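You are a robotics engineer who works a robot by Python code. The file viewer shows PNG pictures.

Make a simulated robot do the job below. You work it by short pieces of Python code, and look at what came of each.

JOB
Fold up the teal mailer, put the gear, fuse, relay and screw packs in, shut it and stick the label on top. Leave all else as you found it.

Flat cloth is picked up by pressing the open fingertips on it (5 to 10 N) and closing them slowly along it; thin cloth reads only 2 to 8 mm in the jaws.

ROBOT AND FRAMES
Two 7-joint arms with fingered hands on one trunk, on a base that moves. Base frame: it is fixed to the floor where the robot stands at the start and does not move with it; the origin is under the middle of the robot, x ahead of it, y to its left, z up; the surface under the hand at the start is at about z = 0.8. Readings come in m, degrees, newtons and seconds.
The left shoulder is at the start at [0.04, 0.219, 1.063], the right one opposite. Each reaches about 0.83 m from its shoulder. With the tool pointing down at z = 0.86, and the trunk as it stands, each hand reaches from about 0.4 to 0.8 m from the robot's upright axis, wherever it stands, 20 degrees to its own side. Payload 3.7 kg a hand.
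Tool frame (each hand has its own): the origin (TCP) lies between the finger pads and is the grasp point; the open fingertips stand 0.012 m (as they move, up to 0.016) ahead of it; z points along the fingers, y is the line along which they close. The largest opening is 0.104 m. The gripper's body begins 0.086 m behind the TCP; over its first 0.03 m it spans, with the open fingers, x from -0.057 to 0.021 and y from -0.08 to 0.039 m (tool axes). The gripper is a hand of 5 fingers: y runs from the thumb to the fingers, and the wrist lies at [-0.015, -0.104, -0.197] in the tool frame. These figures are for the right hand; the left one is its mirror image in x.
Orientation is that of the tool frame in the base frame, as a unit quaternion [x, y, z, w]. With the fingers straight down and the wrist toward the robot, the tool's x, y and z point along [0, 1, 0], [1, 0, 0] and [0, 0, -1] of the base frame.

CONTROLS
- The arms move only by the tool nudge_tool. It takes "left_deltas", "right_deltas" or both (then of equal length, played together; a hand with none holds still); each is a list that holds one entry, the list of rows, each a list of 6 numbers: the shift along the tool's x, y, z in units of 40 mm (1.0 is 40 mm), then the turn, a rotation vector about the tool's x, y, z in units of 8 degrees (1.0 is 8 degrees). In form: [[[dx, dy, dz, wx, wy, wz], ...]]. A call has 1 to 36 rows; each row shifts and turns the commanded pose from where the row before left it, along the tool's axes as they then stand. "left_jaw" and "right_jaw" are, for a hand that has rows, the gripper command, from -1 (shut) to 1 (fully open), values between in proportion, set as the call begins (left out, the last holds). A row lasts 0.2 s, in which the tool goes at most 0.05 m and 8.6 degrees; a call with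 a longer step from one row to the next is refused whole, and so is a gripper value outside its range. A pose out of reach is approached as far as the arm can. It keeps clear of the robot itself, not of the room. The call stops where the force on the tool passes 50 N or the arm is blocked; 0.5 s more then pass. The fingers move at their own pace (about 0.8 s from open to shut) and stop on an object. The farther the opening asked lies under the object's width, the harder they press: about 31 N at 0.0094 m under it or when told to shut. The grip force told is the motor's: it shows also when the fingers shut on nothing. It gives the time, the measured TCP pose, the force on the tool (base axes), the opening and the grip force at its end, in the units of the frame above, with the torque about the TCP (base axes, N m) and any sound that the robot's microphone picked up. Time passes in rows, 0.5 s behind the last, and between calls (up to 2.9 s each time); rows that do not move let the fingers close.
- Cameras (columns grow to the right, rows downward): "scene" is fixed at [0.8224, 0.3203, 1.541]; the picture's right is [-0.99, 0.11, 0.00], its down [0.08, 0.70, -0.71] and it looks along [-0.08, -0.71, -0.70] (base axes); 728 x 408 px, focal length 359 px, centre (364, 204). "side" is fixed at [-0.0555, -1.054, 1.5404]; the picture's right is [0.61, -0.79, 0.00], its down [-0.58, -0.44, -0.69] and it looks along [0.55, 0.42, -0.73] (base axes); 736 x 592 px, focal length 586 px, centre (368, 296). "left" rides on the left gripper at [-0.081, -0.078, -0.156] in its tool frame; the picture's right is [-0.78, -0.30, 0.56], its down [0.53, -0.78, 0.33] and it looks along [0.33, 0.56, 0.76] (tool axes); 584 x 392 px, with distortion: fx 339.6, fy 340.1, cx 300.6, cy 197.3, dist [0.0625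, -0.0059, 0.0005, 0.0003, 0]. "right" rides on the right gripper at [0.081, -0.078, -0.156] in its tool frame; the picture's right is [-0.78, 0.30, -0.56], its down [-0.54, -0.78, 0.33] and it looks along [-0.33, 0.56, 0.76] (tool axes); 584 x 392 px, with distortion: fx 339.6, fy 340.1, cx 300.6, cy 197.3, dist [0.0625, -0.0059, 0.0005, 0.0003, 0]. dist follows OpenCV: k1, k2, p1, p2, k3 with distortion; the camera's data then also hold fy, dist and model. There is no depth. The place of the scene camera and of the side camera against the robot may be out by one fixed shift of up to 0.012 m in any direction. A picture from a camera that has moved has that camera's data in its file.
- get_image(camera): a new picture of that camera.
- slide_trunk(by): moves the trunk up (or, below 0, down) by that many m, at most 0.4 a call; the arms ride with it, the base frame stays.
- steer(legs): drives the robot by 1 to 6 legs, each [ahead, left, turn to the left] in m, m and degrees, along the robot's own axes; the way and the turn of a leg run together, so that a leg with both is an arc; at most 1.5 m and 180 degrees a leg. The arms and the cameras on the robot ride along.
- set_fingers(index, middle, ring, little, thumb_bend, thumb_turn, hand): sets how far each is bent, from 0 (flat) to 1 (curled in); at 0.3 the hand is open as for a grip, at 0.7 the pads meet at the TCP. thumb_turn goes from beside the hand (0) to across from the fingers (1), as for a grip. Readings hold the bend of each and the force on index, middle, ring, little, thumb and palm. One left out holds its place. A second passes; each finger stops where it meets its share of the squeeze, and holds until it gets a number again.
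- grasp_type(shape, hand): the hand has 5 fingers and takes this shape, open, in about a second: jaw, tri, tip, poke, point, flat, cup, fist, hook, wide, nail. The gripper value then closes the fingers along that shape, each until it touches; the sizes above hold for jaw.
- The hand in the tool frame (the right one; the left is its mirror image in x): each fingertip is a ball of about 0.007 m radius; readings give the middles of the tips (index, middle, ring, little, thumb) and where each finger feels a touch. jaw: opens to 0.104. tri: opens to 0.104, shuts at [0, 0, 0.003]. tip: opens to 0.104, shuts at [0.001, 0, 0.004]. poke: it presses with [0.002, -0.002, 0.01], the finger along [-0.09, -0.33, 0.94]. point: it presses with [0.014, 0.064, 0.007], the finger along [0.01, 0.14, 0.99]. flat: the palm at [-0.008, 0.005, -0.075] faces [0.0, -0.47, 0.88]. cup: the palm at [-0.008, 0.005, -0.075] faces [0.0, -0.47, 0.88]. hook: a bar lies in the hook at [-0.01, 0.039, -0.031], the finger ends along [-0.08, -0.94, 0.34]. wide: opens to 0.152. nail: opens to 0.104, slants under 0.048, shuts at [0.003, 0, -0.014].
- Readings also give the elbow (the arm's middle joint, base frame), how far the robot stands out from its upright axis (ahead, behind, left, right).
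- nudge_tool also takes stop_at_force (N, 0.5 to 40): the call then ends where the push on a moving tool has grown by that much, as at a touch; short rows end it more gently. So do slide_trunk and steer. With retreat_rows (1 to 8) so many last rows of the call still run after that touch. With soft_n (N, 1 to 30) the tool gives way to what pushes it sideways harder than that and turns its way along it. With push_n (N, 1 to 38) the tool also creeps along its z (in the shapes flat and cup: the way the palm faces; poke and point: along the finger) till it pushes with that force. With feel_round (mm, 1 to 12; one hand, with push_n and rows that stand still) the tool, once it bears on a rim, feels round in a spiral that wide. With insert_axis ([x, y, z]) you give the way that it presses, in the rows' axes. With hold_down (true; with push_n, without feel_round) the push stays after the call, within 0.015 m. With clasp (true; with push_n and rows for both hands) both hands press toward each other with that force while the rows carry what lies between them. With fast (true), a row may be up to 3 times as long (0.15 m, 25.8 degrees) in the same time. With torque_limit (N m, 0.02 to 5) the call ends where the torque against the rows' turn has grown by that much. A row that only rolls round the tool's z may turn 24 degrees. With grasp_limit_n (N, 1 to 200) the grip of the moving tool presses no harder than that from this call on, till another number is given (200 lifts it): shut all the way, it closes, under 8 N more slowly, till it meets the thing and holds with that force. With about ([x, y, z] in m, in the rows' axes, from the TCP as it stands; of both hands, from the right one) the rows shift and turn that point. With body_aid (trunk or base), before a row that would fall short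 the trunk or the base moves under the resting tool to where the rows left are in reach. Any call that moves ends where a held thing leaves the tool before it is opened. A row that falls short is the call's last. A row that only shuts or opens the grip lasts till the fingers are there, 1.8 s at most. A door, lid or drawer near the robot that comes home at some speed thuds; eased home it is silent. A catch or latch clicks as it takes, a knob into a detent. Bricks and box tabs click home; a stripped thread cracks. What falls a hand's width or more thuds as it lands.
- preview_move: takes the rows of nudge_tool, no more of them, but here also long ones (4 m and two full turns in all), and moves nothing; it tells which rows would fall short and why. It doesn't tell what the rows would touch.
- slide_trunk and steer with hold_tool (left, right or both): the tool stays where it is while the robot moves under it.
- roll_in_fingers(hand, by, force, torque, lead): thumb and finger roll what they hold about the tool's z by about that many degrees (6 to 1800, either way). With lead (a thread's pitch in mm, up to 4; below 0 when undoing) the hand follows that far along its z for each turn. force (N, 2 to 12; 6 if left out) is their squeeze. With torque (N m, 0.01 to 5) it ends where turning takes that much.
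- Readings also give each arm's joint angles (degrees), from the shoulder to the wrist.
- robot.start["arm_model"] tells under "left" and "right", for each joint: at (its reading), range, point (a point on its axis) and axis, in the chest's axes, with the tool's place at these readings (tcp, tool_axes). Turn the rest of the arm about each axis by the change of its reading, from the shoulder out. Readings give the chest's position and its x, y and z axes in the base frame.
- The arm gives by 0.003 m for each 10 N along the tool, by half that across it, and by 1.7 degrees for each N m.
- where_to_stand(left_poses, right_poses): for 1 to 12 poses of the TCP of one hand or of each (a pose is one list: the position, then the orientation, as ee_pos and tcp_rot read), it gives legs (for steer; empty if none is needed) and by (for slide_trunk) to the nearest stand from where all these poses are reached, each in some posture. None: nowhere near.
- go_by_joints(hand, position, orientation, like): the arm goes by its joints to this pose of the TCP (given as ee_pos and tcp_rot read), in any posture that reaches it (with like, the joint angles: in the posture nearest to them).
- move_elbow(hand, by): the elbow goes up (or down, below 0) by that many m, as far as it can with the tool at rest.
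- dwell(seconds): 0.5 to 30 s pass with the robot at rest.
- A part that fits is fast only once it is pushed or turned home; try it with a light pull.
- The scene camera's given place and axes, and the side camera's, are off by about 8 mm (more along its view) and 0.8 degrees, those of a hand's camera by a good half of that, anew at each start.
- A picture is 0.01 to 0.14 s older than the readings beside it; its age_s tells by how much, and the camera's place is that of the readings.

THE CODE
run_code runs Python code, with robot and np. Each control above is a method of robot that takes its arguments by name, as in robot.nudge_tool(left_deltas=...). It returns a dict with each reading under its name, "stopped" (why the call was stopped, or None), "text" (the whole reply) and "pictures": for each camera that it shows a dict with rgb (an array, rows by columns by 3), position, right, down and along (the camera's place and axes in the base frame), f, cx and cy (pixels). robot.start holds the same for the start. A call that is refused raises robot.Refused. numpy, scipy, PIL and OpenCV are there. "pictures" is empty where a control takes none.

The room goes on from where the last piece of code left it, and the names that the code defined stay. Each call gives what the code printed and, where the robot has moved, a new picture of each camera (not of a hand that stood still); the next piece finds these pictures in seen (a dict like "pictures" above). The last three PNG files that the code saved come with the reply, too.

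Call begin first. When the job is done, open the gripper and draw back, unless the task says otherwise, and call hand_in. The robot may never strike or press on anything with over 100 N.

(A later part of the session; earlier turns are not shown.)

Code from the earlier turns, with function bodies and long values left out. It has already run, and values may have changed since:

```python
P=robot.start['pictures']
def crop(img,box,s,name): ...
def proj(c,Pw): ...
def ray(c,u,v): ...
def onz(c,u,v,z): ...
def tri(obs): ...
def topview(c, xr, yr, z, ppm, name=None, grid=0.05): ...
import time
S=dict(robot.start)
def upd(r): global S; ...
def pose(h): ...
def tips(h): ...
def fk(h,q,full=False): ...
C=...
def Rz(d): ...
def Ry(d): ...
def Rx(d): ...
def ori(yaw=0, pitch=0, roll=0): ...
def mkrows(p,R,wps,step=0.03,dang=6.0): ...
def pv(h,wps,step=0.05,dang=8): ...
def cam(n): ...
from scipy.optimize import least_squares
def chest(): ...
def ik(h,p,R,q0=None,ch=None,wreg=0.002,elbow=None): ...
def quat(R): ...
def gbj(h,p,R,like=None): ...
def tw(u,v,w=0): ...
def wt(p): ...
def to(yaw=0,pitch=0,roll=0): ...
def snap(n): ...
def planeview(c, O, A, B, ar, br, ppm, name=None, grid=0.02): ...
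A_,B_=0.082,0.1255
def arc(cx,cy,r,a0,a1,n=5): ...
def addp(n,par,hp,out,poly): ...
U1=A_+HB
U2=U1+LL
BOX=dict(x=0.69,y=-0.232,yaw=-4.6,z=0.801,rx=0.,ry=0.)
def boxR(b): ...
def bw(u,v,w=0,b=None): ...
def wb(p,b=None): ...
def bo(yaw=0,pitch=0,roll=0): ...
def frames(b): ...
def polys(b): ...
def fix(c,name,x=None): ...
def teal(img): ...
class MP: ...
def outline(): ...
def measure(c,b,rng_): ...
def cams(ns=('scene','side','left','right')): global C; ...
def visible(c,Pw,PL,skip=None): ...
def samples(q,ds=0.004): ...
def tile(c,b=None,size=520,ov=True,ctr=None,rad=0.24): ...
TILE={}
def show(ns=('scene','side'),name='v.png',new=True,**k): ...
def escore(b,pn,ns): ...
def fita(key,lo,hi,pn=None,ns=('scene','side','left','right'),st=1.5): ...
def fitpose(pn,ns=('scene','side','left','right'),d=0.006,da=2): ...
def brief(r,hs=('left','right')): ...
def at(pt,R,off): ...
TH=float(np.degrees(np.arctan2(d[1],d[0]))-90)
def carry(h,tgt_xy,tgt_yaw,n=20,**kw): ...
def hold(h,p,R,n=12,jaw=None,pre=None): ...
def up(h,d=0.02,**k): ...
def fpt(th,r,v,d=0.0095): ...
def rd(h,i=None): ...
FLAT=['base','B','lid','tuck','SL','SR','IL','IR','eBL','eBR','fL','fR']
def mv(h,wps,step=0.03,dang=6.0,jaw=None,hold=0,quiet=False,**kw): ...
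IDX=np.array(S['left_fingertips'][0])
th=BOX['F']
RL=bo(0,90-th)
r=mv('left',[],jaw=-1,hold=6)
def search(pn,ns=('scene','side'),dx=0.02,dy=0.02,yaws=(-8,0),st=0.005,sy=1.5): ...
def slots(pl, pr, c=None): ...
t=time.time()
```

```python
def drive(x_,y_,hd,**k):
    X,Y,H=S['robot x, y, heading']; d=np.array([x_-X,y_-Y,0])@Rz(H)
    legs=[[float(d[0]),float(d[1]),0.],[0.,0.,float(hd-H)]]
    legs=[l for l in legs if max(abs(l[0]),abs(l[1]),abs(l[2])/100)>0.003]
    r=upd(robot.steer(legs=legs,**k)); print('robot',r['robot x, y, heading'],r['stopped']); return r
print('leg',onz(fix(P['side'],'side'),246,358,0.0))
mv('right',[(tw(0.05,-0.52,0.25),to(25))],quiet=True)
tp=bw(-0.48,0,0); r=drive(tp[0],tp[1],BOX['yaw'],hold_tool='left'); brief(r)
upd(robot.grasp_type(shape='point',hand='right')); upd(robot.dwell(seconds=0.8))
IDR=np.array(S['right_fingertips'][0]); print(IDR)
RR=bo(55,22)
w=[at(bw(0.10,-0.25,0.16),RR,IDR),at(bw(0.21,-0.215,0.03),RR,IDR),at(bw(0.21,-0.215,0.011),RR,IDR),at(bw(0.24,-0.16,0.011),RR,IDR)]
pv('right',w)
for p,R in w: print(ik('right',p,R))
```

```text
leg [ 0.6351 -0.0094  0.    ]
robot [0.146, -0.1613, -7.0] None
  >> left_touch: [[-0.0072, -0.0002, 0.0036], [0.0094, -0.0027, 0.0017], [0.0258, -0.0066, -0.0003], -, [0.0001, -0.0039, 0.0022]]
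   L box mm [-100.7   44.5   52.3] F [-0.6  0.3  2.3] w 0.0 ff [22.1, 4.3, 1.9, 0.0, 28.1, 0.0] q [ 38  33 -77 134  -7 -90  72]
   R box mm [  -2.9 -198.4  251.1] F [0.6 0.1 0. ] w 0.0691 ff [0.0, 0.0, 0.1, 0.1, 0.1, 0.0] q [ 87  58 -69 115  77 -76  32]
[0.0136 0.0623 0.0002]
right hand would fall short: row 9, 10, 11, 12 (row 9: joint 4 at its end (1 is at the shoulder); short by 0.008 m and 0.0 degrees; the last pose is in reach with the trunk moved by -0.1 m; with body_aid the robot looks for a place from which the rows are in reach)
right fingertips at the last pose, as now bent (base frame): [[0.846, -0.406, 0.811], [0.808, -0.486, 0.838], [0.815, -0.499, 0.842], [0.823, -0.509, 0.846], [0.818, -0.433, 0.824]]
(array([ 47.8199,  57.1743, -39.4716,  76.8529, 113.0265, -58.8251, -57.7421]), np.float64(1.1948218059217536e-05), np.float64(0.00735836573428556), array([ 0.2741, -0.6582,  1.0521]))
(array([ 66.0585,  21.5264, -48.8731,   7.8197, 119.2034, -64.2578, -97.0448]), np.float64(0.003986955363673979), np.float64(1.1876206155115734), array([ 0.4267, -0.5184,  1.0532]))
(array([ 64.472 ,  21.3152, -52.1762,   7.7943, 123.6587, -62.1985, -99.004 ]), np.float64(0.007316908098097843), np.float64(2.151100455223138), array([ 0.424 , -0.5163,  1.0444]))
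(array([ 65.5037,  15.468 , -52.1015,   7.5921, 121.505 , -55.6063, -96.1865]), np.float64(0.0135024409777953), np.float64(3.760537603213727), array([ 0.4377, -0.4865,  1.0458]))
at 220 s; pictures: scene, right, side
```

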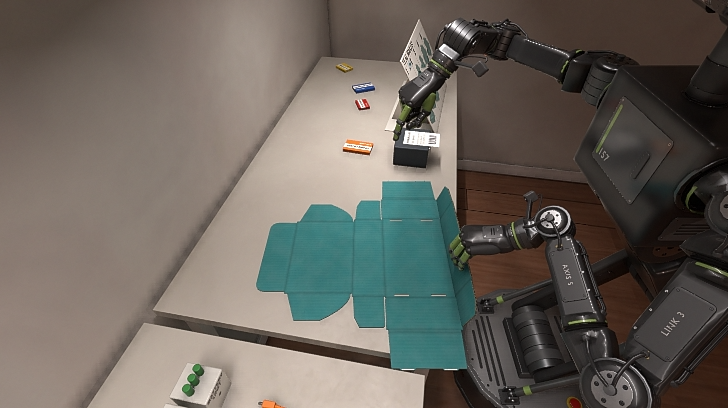

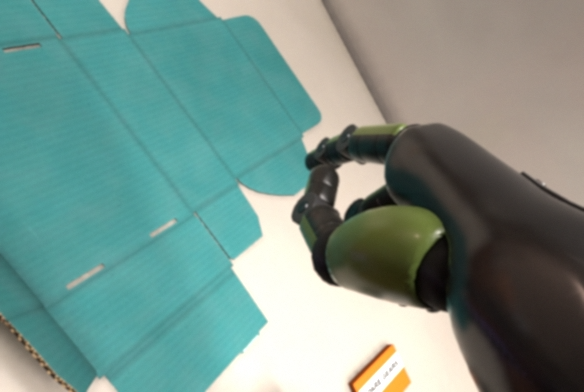

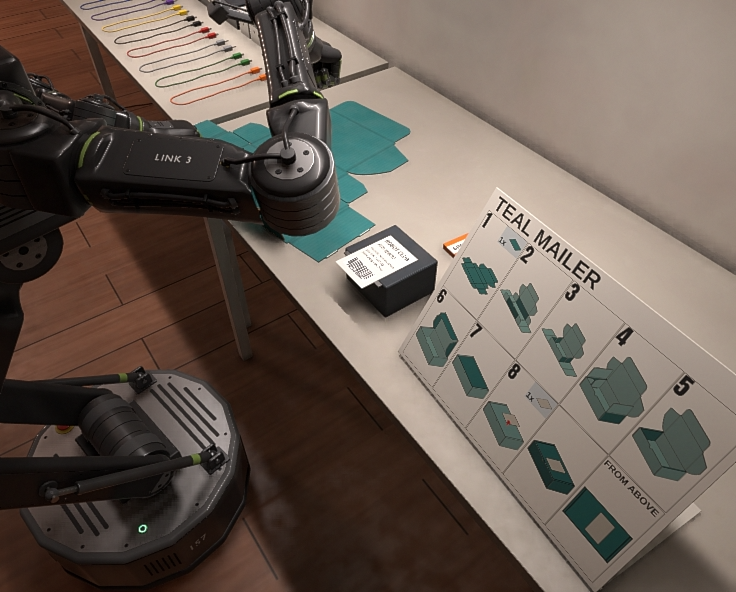

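```python
def chp(u,v,dh,z): 
    p=bw(u,v,0); return np.array([p[0],p[1],z]),Rz(BOX['yaw']+dh)
def arcB(th,r,v,d=0.011):
    t=np.radians(th); return bw(A_+r*np.cos(t)+d*np.sin(t),v,0.001+r*np.sin(t)-d*np.cos(t))
Lp=[(bw(-0.10,0.045,0.052),bo(0,17)),(bw(-0.08,0.045,0.165),bo(0,4)),(bw(0.0,0.03,0.015),bo(-50)),(bw(0.0,0.17,0.015),bo(-60))]
Rp=[at(bw(0.24,-0.16,0.011),bo(60,22),IDR),at(arcB(45,0.16,-0.15),bo(70,22),IDR),at(arcB(90,0.16,-0.15),bo(90,22),IDR),at(arcB(128,0.16,-0.15),bo(95,22),IDR)]
for st in [(-0.48,0,20,1.14),(-0.47,-0.05,20,1.14),(-0.47,-0.08,20,1.14),(-0.47,-0.05,12,1.10)]:
    print(st); ch=chp(*st)
    for h,L in(('left',Lp),('right',Rp)):
        for p,R in L:
            q,e,a,el=ik(h,p,R,ch=ch); print('  ',h[0],np.round(q),'%.3f %.1f'%(e,a),np.round(el,2))
```

```text
(-0.48, 0, 20, 1.14)
   l [ 43.  10. -80. 121.  -4. -94.  66.] 0.000 0.0 [0.34 0.14 0.91]
   l [  59.   -1.  -62.  115.   25. -112.   59.] 0.000 0.0 [0.41 0.1  0.99]
   l [ 53.   3. -63.  80.  52. -67.  -7.] 0.000 0.0 [0.39 0.12 0.96]
   l [ 50.  14. -47.  78.  66. -76. -38.] 0.000 0.0 [0.36 0.18 0.95]
   r [ 43.  47. -28.  38. 113. -61. -84.] 0.000 0.0 [ 0.45 -0.55  0.99]
   r [ 47.  56. -32.  53. 116. -70. -75.] 0.000 0.0 [ 0.44 -0.58  1.03]
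   r [ 47.  67. -36.  68. 128. -82. -79.] 0.000 0.0 [ 0.41 -0.62  1.06]
   r [ 62.  86. -77.  91. 150. -66. -93.] 0.000 0.0 [ 0.35 -0.66  1.13]
(-0.47, -0.05, 20, 1.14)
   l [ 43.  20. -78. 128.  -1. -91.  66.] 0.000 0.0 [0.33 0.15 0.92]
   l [  59.    8.  -59.  122.   30. -110.   58.] 0.000 0.0 [0.4  0.1  0.99]
   l [ 52.  10. -61.  86.  56. -68. -10.] 0.000 0.0 [0.38 0.11 0.95]
   l [ 48.  19. -43.  79.  69. -78. -43.] 0.000 0.0 [0.35 0.15 0.95]
   r [ 39.  47. -29.  51. 110. -54. -74.] 0.000 0.0 [ 0.44 -0.6   0.98]
   r [ 45.  56. -34.  63. 114. -63. -68.] 0.000 0.0 [ 0.44 -0.63  1.02]
   r [ 45.  65. -37.  76. 126. -75. -72.] 0.000 0.0 [ 0.42 -0.67  1.05]
   r [ 58.  84. -71.  98. 146. -59. -86.] 0.000 0.0 [ 0.36 -0.71  1.12]
(-0.47, -0.08, 20, 1.14)
   l [ 44.  26. -76. 130.   1. -87.  65.] 0.000 0.0 [0.31 0.14 0.93]
   l [  60.   14.  -58.  124.   33. -108.   57.] 0.000 0.0 [0.39 0.1  0.99]
   l [ 51.  14. -59.  86.  58. -68. -14.] 0.000 0.0 [0.37 0.09 0.95]
   l [ 48.  20. -40.  77.  70. -80. -47.] 0.000 0.0 [0.34 0.13 0.95]
   r [ 39.  46. -32.  54. 108. -50. -70.] 0.000 0.0 [ 0.44 -0.62  0.98]
   r [ 46.  54. -36.  66. 112. -60. -64.] 0.000 0.0 [ 0.44 -0.65  1.02]
   r [ 46.  63. -37.  79. 123. -73. -69.] 0.000 0.0 [ 0.42 -0.69  1.05]
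   r [ 52.  80. -63. 100. 141. -56. -80.] 0.000 0.0 [ 0.37 -0.73  1.11]
(-0.47, -0.05, 12, 1.1)
   l [  45.   24.  -72.  136.    2. -102.   67.] 0.000 0.0 [0.38 0.14 0.89]
   l [  71.   18.  -60.  127.   44. -113.   71.] 0.000 0.0 [0.46 0.12 1.01]
   l [ 54.  21. -58.  97.  57. -72.  -1.] 0.000 0.0 [0.41 0.13 0.93]
   l [ 47.  31. -39.  91.  72. -80. -34.] 0.000 0.0 [0.37 0.18 0.92]
   r [ 52.  39. -38.  47. 107. -57. -71.] 0.000 0.0 [ 0.44 -0.6   0.96]
   r [ 59.  44. -41.  56. 109. -68. -65.] 0.000 0.0 [ 0.44 -0.62  0.99]
   r [ 59.  51. -39.  69. 117. -84. -67.] 0.000 0.0 [ 0.42 -0.65  1.01]
   r [ 47.  66. -41.  94. 128. -73. -68.] 0.000 0.0 [ 0.35 -0.7   1.02]
at 220 s; pictures: none, as the robot has not moved
```

```python
mv('right',[(bw(-0.03,-0.30,0.25),bo(20))],quiet=True)
tp=bw(-0.475,-0.02,0); r=drive(tp[0],tp[1],BOX['yaw']+15,hold_tool='left'); brief(r)
RR=bo(55,20)
w=[at(bw(0.15,-0.27,0.16),RR,IDR),at(bw(0.21,-0.215,0.03),RR,IDR),at(bw(0.21,-0.215,0.011),RR,IDR),at(bw(0.245,-0.16,0.011),RR,IDR)]
pv('right',w)
mv('right',w[:1]); print(S['right_elbow'])
PL0=pose('left')
mv('left',[(bw(-0.080,0.045,0.16),bo(0,5))],step=0.008,hold=3)
show()
```

```text
robot [0.1528, -0.1872, 8.1] None
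  >> left_touch: [[-0.0067, 0.0003, 0.0044], [0.01, -0.0027, 0.0024], [0.0261, -0.0048, -0.0011], -, [0.0006, -0.0043, 0.0022]]
   L box mm [-101.    44.3   54.1] F [-1.1  0.3  0.7] w 0.0 ff [22.5, 4.2, 2.0, 0.0, 28.3, 0.0] q [ 42  25 -80 128  -2 -82  64]
   R box mm [  44.  -190.5  249. ] F [ 0.7 -0.4  0.3] w 0.0961 ff [0.2, 0.1, 0.1, 0.0, 0.0, 0.0] q [ 84  75 -66 116  83 -72  22]
every row is in reach
right fingertips at the last pose, as now bent (base frame): [[0.851, -0.407, 0.811], [0.813, -0.486, 0.841], [0.82, -0.498, 0.845], [0.829, -0.508, 0.85], [0.823, -0.433, 0.826]]
  >> left_touch: [[-0.0069, -0.0013, 0.0045], [0.0102, -0.0032, 0.0021], [0.026, -0.0049, -0.0015], -, [-0.0001, -0.0038, 0.0021]]
   R box mm [ 126.5 -324.6  137.1] F [ 0.4 -0.7  0.1] w 0.0961 ff [0.0, 0.1, 0.0, 0.1, 0.0, 0.0] q [ 59  83 -68  80 141 -46 -70]
   err mm [-1.   1.2 -1.8] deg 0.2
[0.3237, -0.6992, 1.1378]
  >> left_touch: [[-0.0063, -0.0016, 0.0037], [0.0113, -0.0024, 0.0017], [0.0262, -0.0028, 0.0001], [0.0424, -0.0026, -0.0116], [0.0, -0.0062, 0.0033]]
   L box mm [-80.5  45.  159.2] F [ 0.3 -0.  -0.6] w 0.0 ff [20.7, 3.3, 3.2, 2.2, 29.7, 0.1] q [  59   12  -65  124   27 -109   66]
   err mm [-0.5  0.  -0.8] deg 0.5
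at 231 s; pictures: scene, right, left, side, v.png
```

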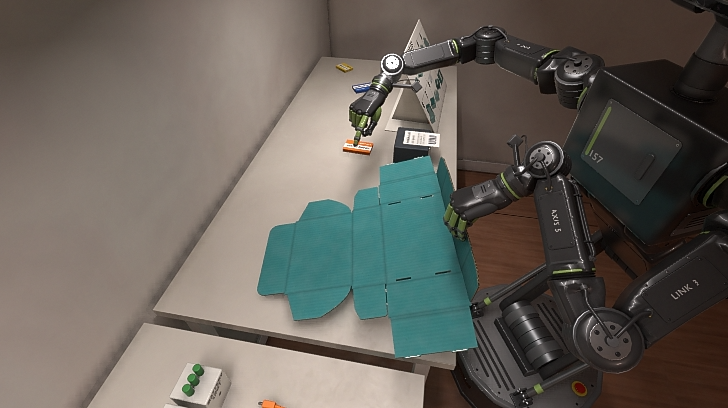

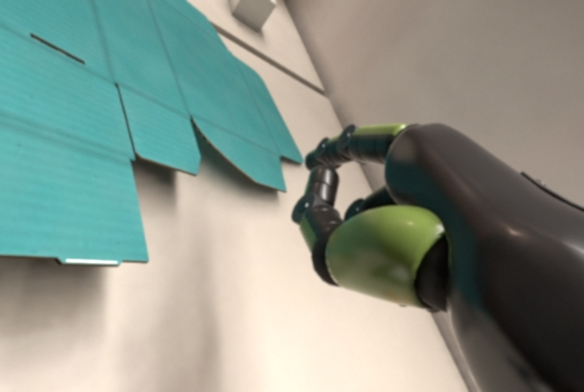

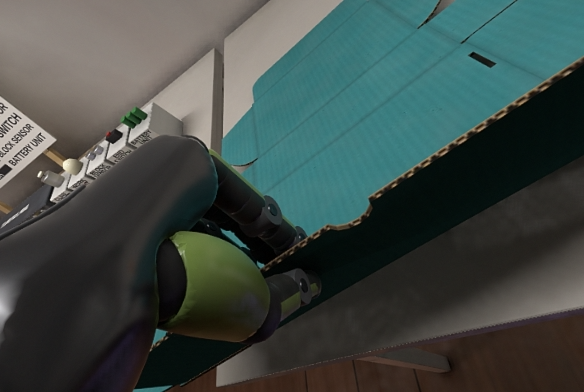

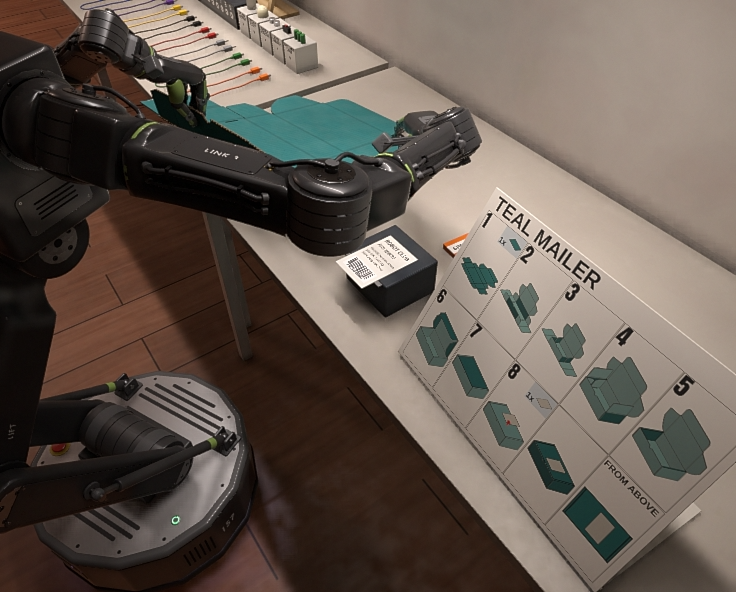

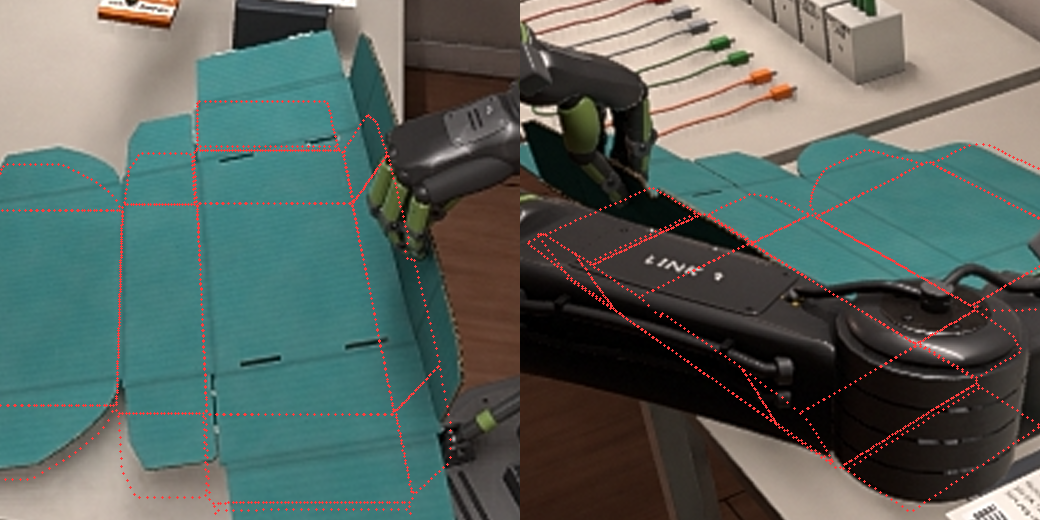

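```python
def tp_(n,u,v): s,x0,y0=TILE[n]; return (C[n],u/s+x0,v/s+y0)
for a,b in [((330,199),(252,186)),((309,202),(286,191)),((378,187.5),(196,174)),((380,165),(148,262))]:
    p,e=tri([(C['scene'],*a),(C['right'],*b)]); print(np.round(wb(p)*1000),np.round(np.array(e)*1000,1))
mv('right',[at(bw(0.21,-0.225,0.06),RR,IDR),at(bw(0.215,-0.22,0.014),RR,IDR)],step=0.015); print(wb(tips('right')),S['right_elbow'])
```

```text
[ 224. -181.   31.] [1.4 1.4]
[ 285. -176.   24.] [1.3 1.3]
[ 105. -206.   68.] [21. 21.]
[  77. -285.   73.] [1.9 1.9]
  >> left_touch: [[-0.0063, -0.0014, 0.0038], [0.0097, -0.0036, 0.0021], [0.0277, -0.003, -0.0003], [0.0416, -0.0038, -0.0119], [-0.0003, -0.0066, 0.0028]]
   R box mm [ 194.5 -274.5   -7.6] F [-0.8  0.3 -0.3] w 0.0961 ff [0.1, 0.0, 0.0, 0.1, 0.0, 0.0] q [ 50  57 -65  51 143 -45 -86]
   err mm [ 1.9  1.3 -0.5] deg 0.3
[[ 0.2168 -0.2188  0.0137]
 [ 0.1881 -0.3015  0.0431]
 [ 0.1967 -0.313   0.0474]
 [ 0.2062 -0.3216  0.0514]
 [ 0.1919 -0.2482  0.0284]] [0.4098, -0.6262, 1.0508]
at 234 s; pictures: scene, right, side
```

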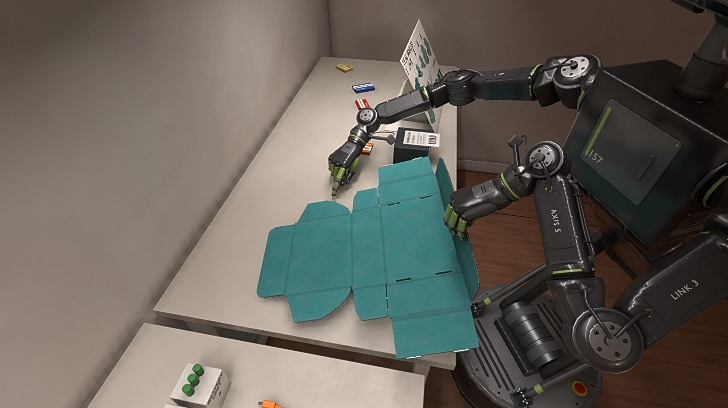

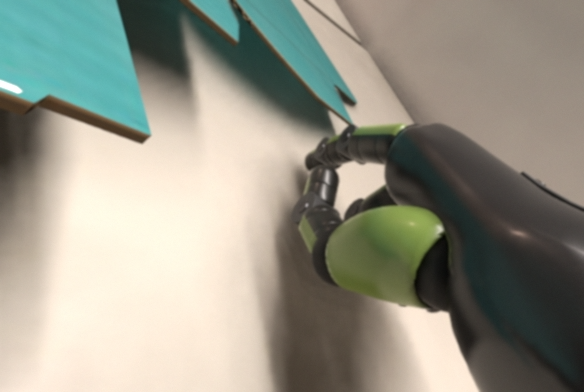

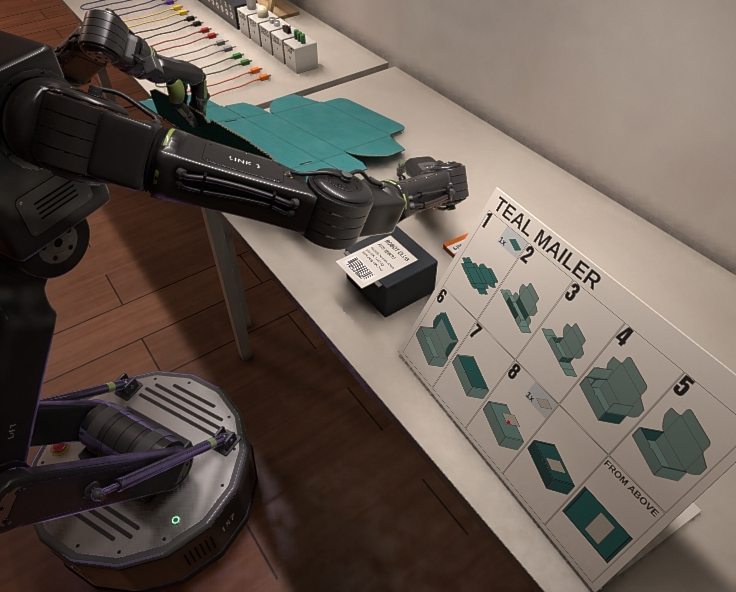

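```python
RR=bo(45,22)
w=[at(bw(0.24,-0.205,0.0115),RR,IDR),at(bw(0.272,-0.160,0.0115),RR,IDR)]
pv('right',w)
mv('right',w,step=0.005,hold=3,quiet=True); rd('right',0); print(S['right_joint angles'],S['right_elbow'])
mv('left',[(PL0[0]+[0,0,0.003],PL0[1])],step=0.008,hold=3); rd('right',0)
show(('scene','right'))
```

```text
every row is in reach
right fingertips at the last pose, as now bent (base frame): [[0.877, -0.412, 0.813], [0.825, -0.484, 0.84], [0.83, -0.498, 0.844], [0.836, -0.509, 0.848], [0.844, -0.433, 0.826]]
    r tip [ 271.9 -162.5   11.7] F [-0.19  0.03  0.14] ff [0.1, 0.0, 0.1, 0.0, 0.0, 0.0] 
[53.9, 49.4, -68.3, 51.5, 135.9, -29.4, -73.2] [0.4378, -0.5937, 1.0381]
  >> left_touch: [[-0.0072, 0.0002, 0.0048], [0.0095, -0.004, 0.0017], [0.0257, -0.0077, -0.0018], -, [0.0, -0.0047, 0.0021]]
  >> right_touch: [[0.0195, 0.0688, -0.0039], -, -, -, -]
   L box mm [-100.7   44.5   57.7] F [ 0.1  0.1 -0.4] w 0.0 ff [23.1, 2.5, 1.2, 0.0, 27.0, 0.0] q [ 45  25 -82 129  -1 -83  67]
   err mm [0.4 0.2 0.5] deg 0.3
    r tip [ 271.6 -162.7   12.1] F [-0.23 -0.39 -0.45] ff [0.6, 0.1, 0.0, 0.0, 0.0, 0.1]  [[0.0195, 0.0688, -0.0039], -, -, -, -]
at 242 s; pictures: scene, right, left, side, v.png
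```

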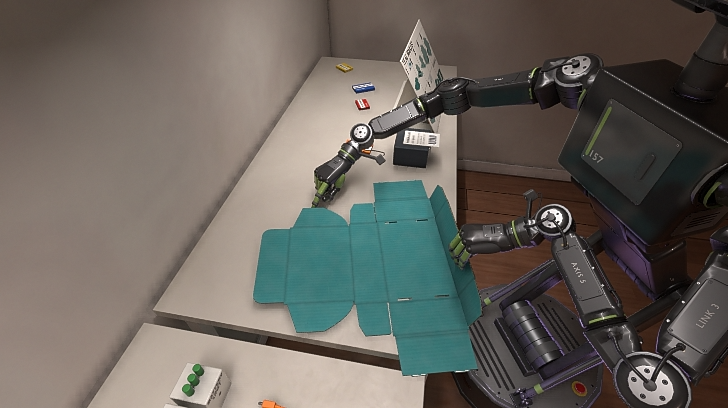

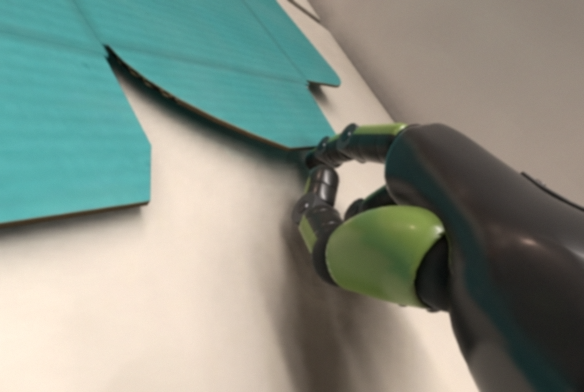

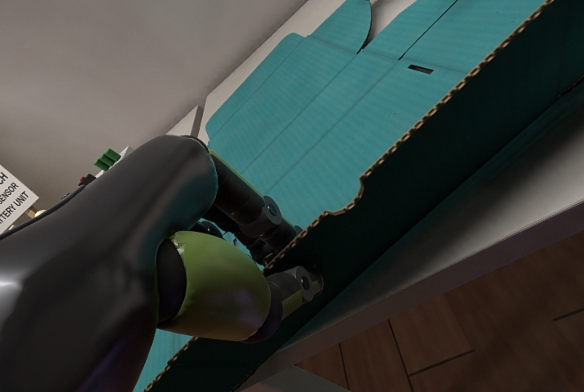

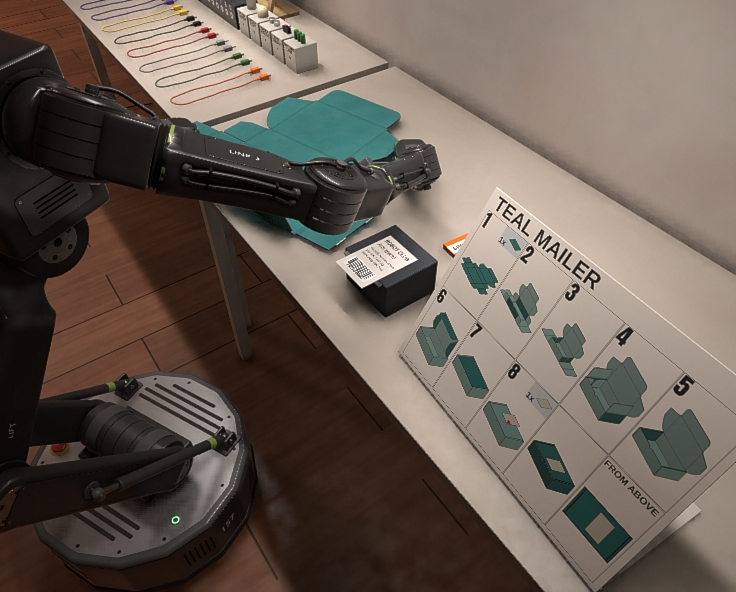

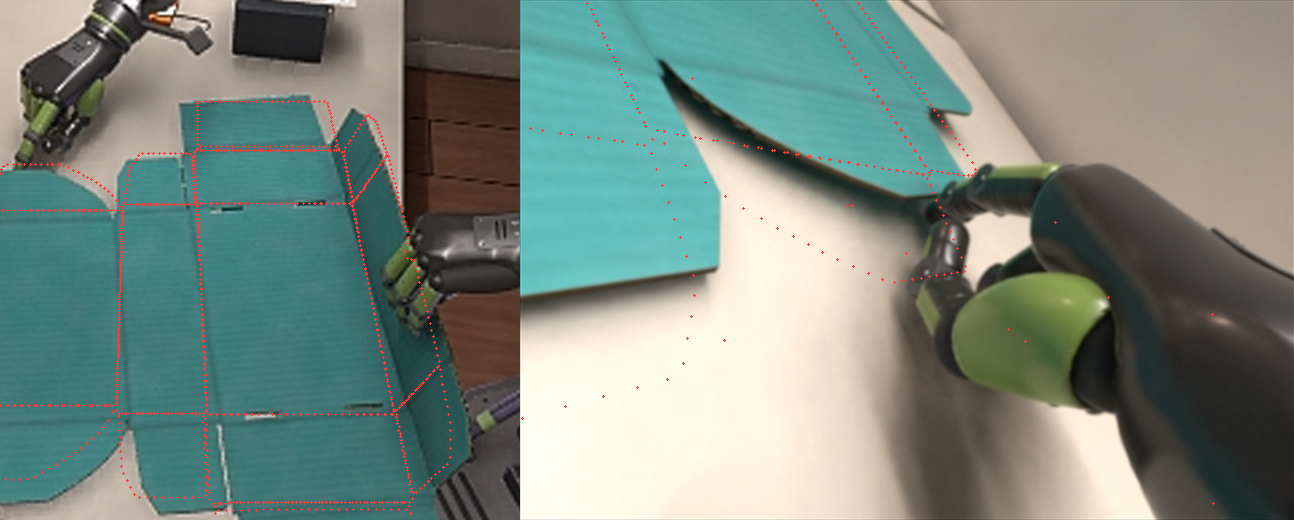

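```python
mv('left',[(bw(-0.080,0.045,0.165),bo(0,5))],step=0.01,quiet=True)
mv('right',[at(bw(0.235,-0.215,0.0125),RR,IDR),at(bw(0.20,-0.26,0.08),bo(50,12),IDR)],step=0.015,quiet=True)
upd(robot.grasp_type(shape='flat',hand='right')); upd(robot.dwell(seconds=1.5))
print(S['right_fingertips']); MFR=np.array(S['right_fingertips'][1])
RR=bo(55,12)
mv('right',[at(bw(0.235,-0.20,0.05),RR,MFR)],step=0.015,quiet=True)
mv('right',[at(bw(0.235,-0.20,0.013),RR,MFR)],step=0.004,stop_at_force=2); print(np.round(wb(tips('right'))*1000),S['right_elbow'])
show(('scene','right'),ov=False)
```

```text
[[0.0111, 0.0958, -0.0248], [-0.0112, 0.1062, -0.0197], [-0.0319, 0.0931, -0.0202], [-0.0544, 0.0751, -0.0368], [0.0391, 0.0574, -0.0465]]
  >> left_touch: [[-0.0066, -0.0021, 0.0041], [0.01, -0.0031, 0.002], [0.0257, -0.0047, -0.0028], -, [0.0004, -0.0054, 0.0034]]
   R box mm [ 168.6 -274.3  -27. ] F [-0.4  0.5  0.4] w 0.0 ff [0.0, 0.1, 0.1, 0.0, 0.0, 0.0] q [ 50  59 -67  59 130 -41 -74]
   err mm [0.1 1.  1.3] deg 0.2
[[ 210. -195.   17.]
 [ 235. -199.   14.]
 [ 244. -221.   12.]
 [ 251. -251.   25.]
 [ 163. -214.   30.]] [0.4035, -0.635, 1.0544]
at 254 s; pictures: scene, right, left, side, v.png
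```

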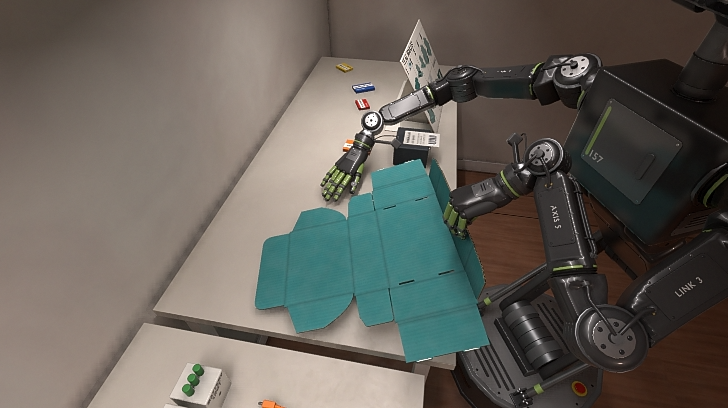

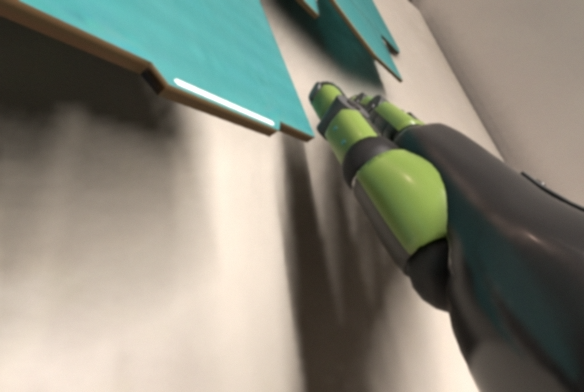

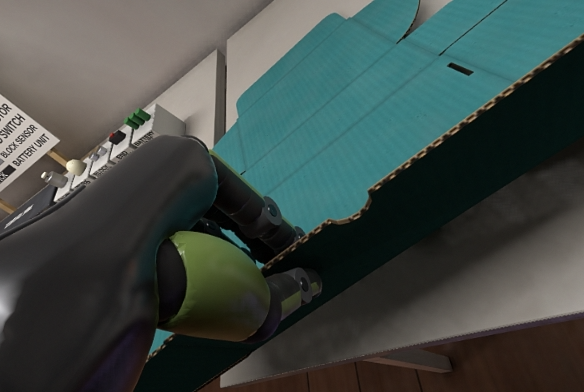

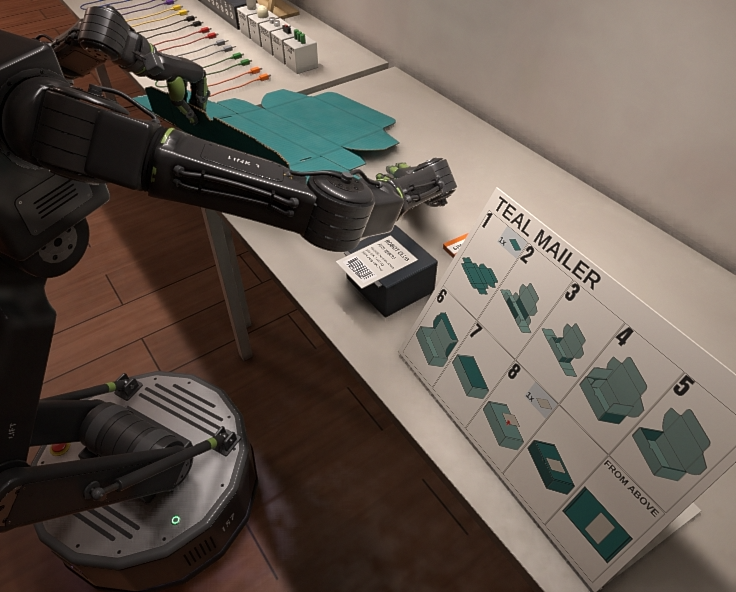

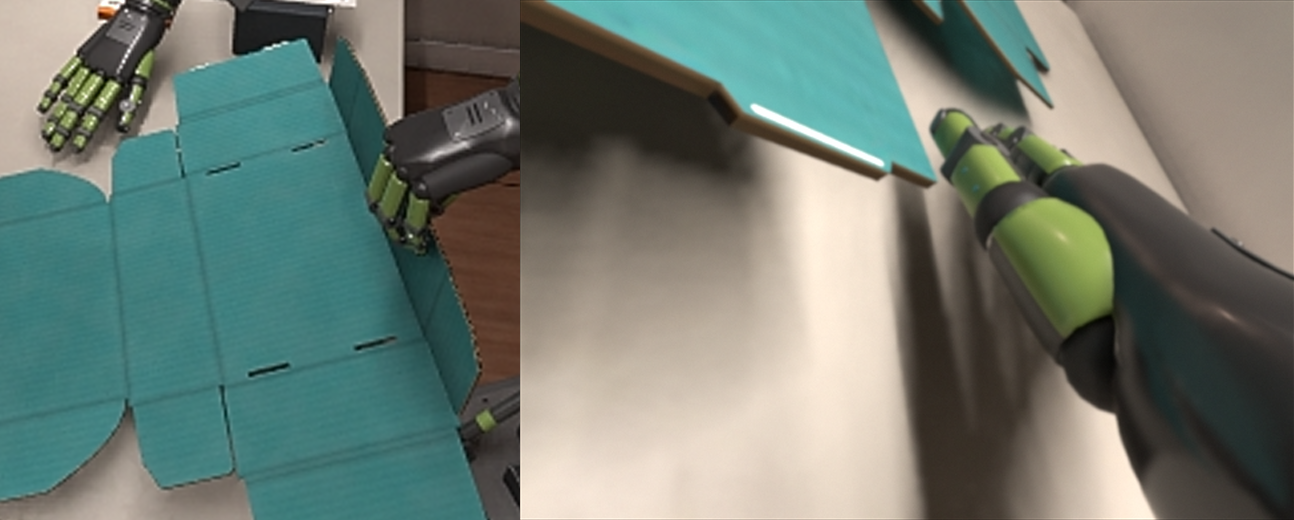

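```python
def fitpts(obs,keys,b=None,prior=None):
    # obs: (cam,u,v,panel,(uflat,vflat))
    b=dict(BOX if b is None else b); x0=np.array([b[k] for k in keys]); sc_=np.array([0.001 if k in'xyz' else 0.3 for k in keys])
    def res(x):
        bb=dict(b,**dict(zip(keys,x))); F=frames(bb); o=[]
        for c,u,v,pn,pt in obs:
            o+=list(proj(c,F[pn][0]@np.array([*pt,0.])+F[pn][1])-[u,v])
        return np.concatenate([o,(x-x0)/sc_*0.005])
    s=least_squares(res,x0,x_scale=sc_); b.update(dict(zip(keys,map(float,s.x)))); print('  res',np.round(s.fun[:2*len(obs)],1),{k:round(b[k],4) for k in keys}); return b
ob=[(*tp_('scene',224,169),'base',(0.044,-0.1205)),(*tp_('scene',309,147),'base',(-0.044,-0.1205)),(*tp_('scene',269,370),'base',(0.044,0.1205)),(*tp_('scene',376,344),'base',(-0.044,0.1205)),
    (*tp_('scene',174,74),'IR',(0.0765,-0.289)),(C['right'],313,138,'IR',(0.0765,-0.289)),(C['right'],401,79,'fR',(U1+0.131,-0.185)),(*tp_('scene',14,172),'fR',(U1+0.131,-0.185)),(*tp_('scene',162,488),'eBL',(A_+0.061,0.2013))]
bt=fitpts(ob,['x','y','z','yaw','rx','ry','B'],dict(BOX,z=0.88,ry=12))
print(np.round(wb(polys(bt)['fR'])*1000)); print(np.round(wb(polys(bt)['eBR'])*1000))
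```

```text
res [ 1.4 -0.7  2.4 -0.9  1.4 -0.2  2.2  0.   1.1 -0.2 -0.4 -0.5  1.3  2.5 -9.5  2.7  0.2 -0.1] {'x': 0.6307, 'y': -0.2053, 'z': 0.8974, 'yaw': -0.8036, 'rx': 2.9765, 'ry': 14.4067, 'B': 2.2719}
[[ 170.  -84.   54.]
 [ 174.  -95.   53.]
 [ 183. -108.   51.]
 [ 198. -121.   47.]
 [ 218. -134.   42.]
 [ 242. -146.   37.]
 [ 302. -140.   24.]
 [ 318.  -69.   22.]]
[[  95. -100.   70.]
 [ 102. -174.   66.]
 [ 105. -177.   66.]
 [ 159. -171.   54.]
 [ 168. -146.   53.]
 [ 167.  -92.   55.]]
at 254 s; pictures: none, as the robot has not moved
```

```python
w=[at(bw(0.25,-0.15,0.013),RR,MFR),at(bw(0.272,-0.10,0.0135),RR,MFR)]
mv('right',w,step=0.006,hold=3,quiet=True); rd('right',1); print(S['right_joint angles'],S['right_elbow'])
mv('right',[at(bw(0.272,-0.10,0.025),bo(55,17),MFR)],step=0.005,hold=3,quiet=True); rd('right',1)
mv('left',[(PL0[0]+[0.005,-0.01,0.003],PL0[1])],step=0.008,hold=3,quiet=True); rd('right',1)
show(('scene','right'),ov=False)
```

```text
r tip [270.7 -96.6  11.9] F [-0.41 -0.32 -0.7 ] ff [0.1, 0.5, 0.0, 0.0, 0.0, 0.0]  [-, [-0.0107, 0.0973, -0.0407], -, -, -]
[57.9, 46.8, -73.9, 53.9, 122.1, -36.1, -63.0] [0.4516, -0.5832, 1.0459]
    r tip [ 272.9 -100.2   26.4] F [-0.21 -0.25 -0.6 ] ff [0.0, 0.6, 0.0, 0.1, 0.1, 0.0]  [-, [-0.0112, 0.0938, -0.0399], -, -, -]
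    r tip [273.1 -99.9  26.2] F [-0.28 -0.59 -0.72] ff [0.7, 0.1, 0.0, 0.0, 1.0, 0.0]  [[0.0135, 0.0814, -0.0508], -, -, -, [0.0227, 0.0163, -0.0786]]
at 264 s; pictures: scene, right, left, side, v.png
```

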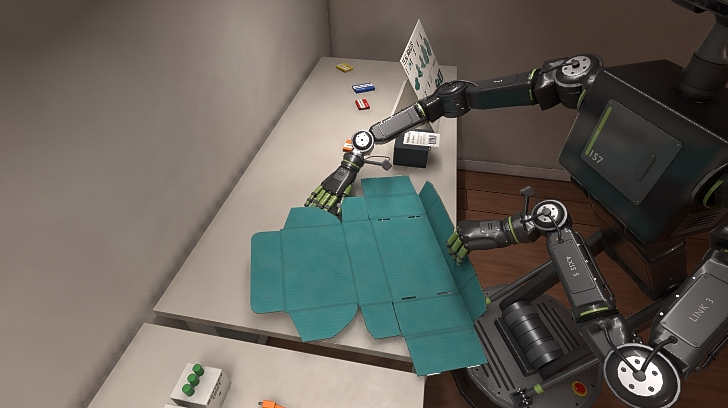

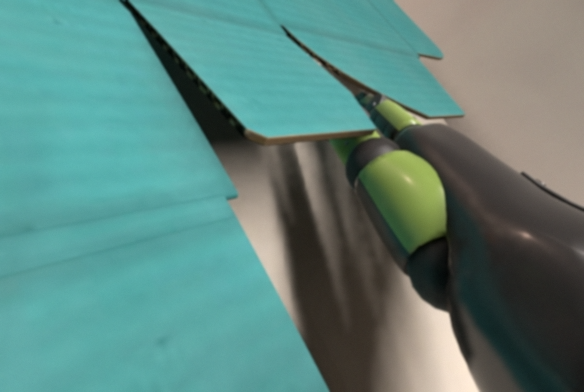

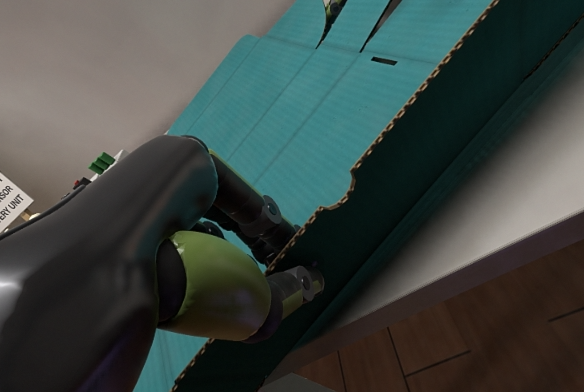

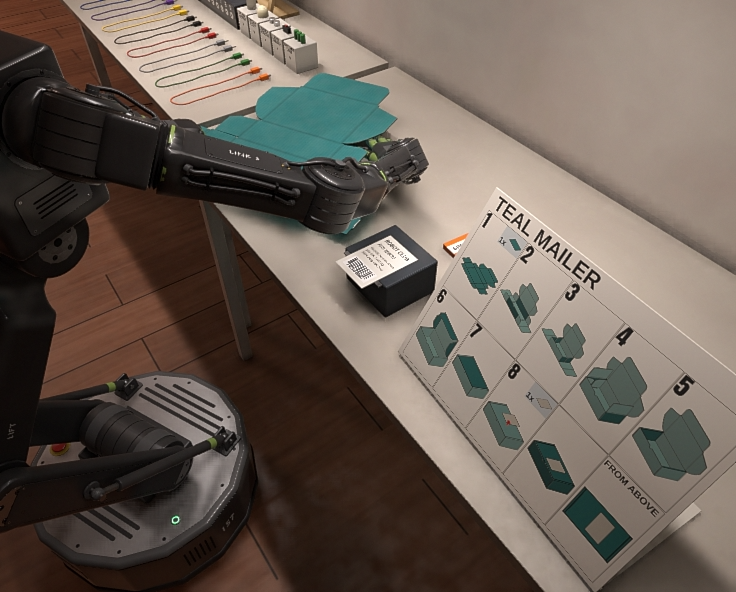

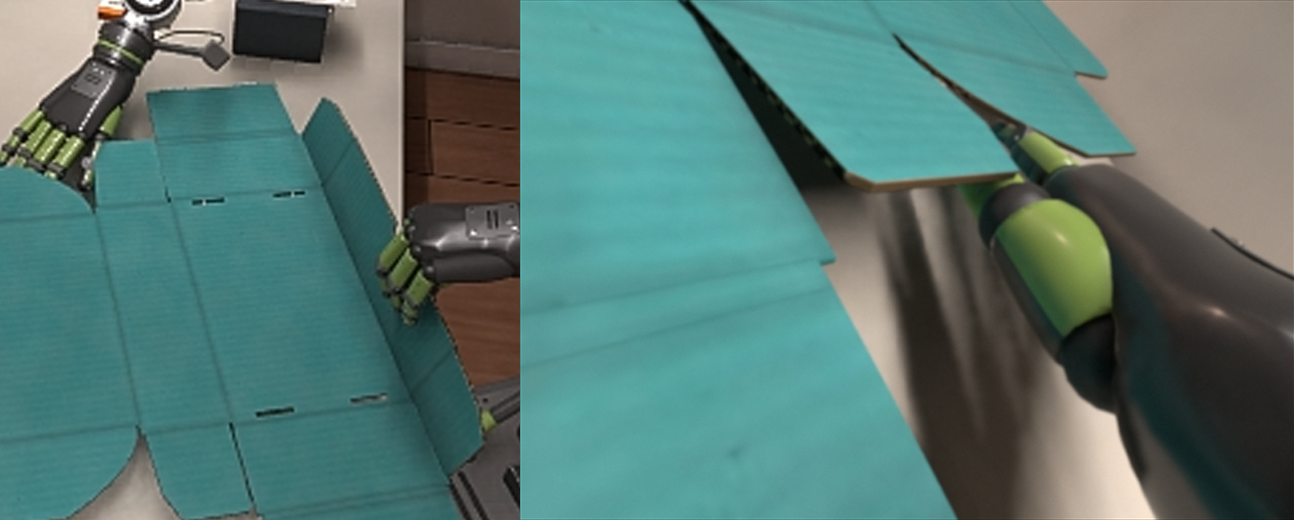

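```python
ob=[(*tp_('scene',208,201),'base',(0.044,-0.1205)),(*tp_('scene',289,194),'base',(-0.044,-0.1205)),(*tp_('scene',276,412),'base',(0.044,0.1205)),(*tp_('scene',368,399),'base',(-0.044,0.1205)),
    (*tp_('scene',147,93),'IR',(0.0765,-0.289)),(*tp_('scene',274,85),'IR',(-0.0765,-0.289)),(C['right'],237,197,'SR',(0.083,-0.206)),(C['right'],465,116,'fR',(U1+0.131,-0.185)),(C['right'],443,58,'lid',(U2,-0.116)),(*tp_('scene',139,428),'B',(U1,0.12)),(C['scene'],485,365,'IL',(-0.0765,0.289)),(C['scene'],417,376,'IL',(0.0765,0.289))]
bt=fitpts(ob,['x','y','z','yaw','rx','ry','B','fR'],dict(BOX,z=0.82,ry=-5,yaw=2))
for n in('base','fR','SL'): print(n,np.round(wt(polys(bt)[n])*1000).tolist())
print(wb(np.array([bt['x'],bt['y'],0.8])))
```

```text
res [ 0.  -0.1  0.6  0.5 -2.2 -0.8 -0.1  0.   0.3  0.1  1.2  1.   0.4  0.1  4.   5.8 -7.3 -7.4 -1.8 -2.2  1.4 -0.1 -3.2  0.4] {'x': 0.6369, 'y': -0.2091, 'z': 0.8275, 'yaw': 3.4964, 'rx': -0.8985, 'ry': -5.7538, 'B': 2.885, 'fR': -4.5314}
base [[148.0, -101.0, 34.0], [237.0, -336.0, 38.0], [85.0, -394.0, 21.0], [-4.0, -160.0, 17.0]]
fR [[309.0, -298.0, 50.0], [316.0, -307.0, 49.0], [328.0, -317.0, 50.0], [346.0, -325.0, 51.0], [369.0, -332.0, 53.0], [396.0, -338.0, 55.0], [453.0, -316.0, 65.0], [449.0, -244.0, 73.0]]
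SL [[149.0, -101.0, 34.0], [120.0, -26.0, 33.0], [-34.0, -85.0, 16.0], [-5.0, -160.0, 17.0]]
[0.0084 0.0117 0.    ]
at 264 s; pictures: none, as the robot has not moved
```

```python
BOX.update(x=bt['x'],y=bt['y'],yaw=bt['yaw'])
p,R=pose('left'); mv('left',[(p+[0,0,-0.02],R)],step=0.003,stop_at_force=2.5)
mv('left',[],jaw=-0.2,hold=5,quiet=True)
p,R=pose('left'); mv('left',[(p-R[:,2]*0.06,R),(bw(-0.06,0.04,0.13),bo(-30)),(bw(-0.012,0.02,0.10),bo(-55))],quiet=True)
mv('left',[(bw(-0.012,0.02,0.06),bo(-55))],jaw=0.3,quiet=True); rd('right',1)
def hold(h,p,R,n=12,jaw=None,pre=None,h0=0.012):
    mv(h,(pre or [])+[(np.array(p)+[0,0,h0],R)],jaw=jaw,quiet=True)
    r=mv(h,[(np.array(p)+[0,0,-0.01],R)],step=0.003,stop_at_force=6,quiet=True)
    r=upd(robot.nudge_tool(**{h+'_deltas':[[[0]*6]*8]},push_n=n,hold_down=True)); brief(r,(h,))
hold('left',bw(-0.012,0.02,0.015),bo(-55),n=20,h0=0.04); rd('right',1)
cams(); fitpose(['base','SL','SR','IL','IR'],ns=('scene','left'),d=0.008,da=2); fita('B',0,40,['B','lid','tuck','fL','eBL']); show(('scene','right'),new=False)
```

```text
STOPPED: stopped in row 3 (left hand): the force on the tool changed by as much as was asked; the commanded pose now lies on the row's line, as far along as th
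  >> left_touch: [[-0.0072, -0.0001, 0.0046], [0.0084, -0.0065, 0.0], -, -, [0.0008, -0.0051, 0.0019]]
  >> right_touch: [-, -, -, -, [0.0305, 0.0189, -0.0784]]
   L box mm [-97.6  41.1  55.2] F [0.2 0.9 1.1] w 0.0 ff [27.0, 2.2, 0.0, 0.0, 28.4, 0.0] q [ 49  23 -86 127   0 -84  71]
   err mm [ 2.1 -0.2 17.7] deg 0.4
    r tip [ 240.7 -156.9   26. ] F [-0.07 -0.13 -0.59] ff [0.3, 0.0, 0.1, 0.1, 0.1, 0.1]  [[0.0128, 0.0827, -0.0508], -, -, -, -]
  >> left_still pressing with: 20
  >> left_touch: [[-0.0092, 0.045, 0.0114], [0.008, 0.0403, 0.0121], -, -, [-0.0038, -0.0467, 0.0106]]
  >> right_touch: [[0.0148, 0.0899, -0.0435], -, -, -, -]
   L box mm [-10.6  18.8  14.3] F [-0.5  1.4 17.2] w 0.0676 ff [1.3, 7.2, 0.0, 0.1, 9.8, 0.0] q [ 57  17 -75  91  52 -58  11]
    r tip [ 240.5 -158.    23.1] F [ 0.47 -0.69 -1.59] ff [1.8, 0.1, 0.0, 0.1, 0.0, 0.1]  [[0.0148, 0.0899, -0.0435], -, -, -, -]
  pose 0.6349 -0.2021 5.13 score 317
  fit B 10.5 score 471 median 208
at 278 s; pictures: scene, right, left, side, v.png
```

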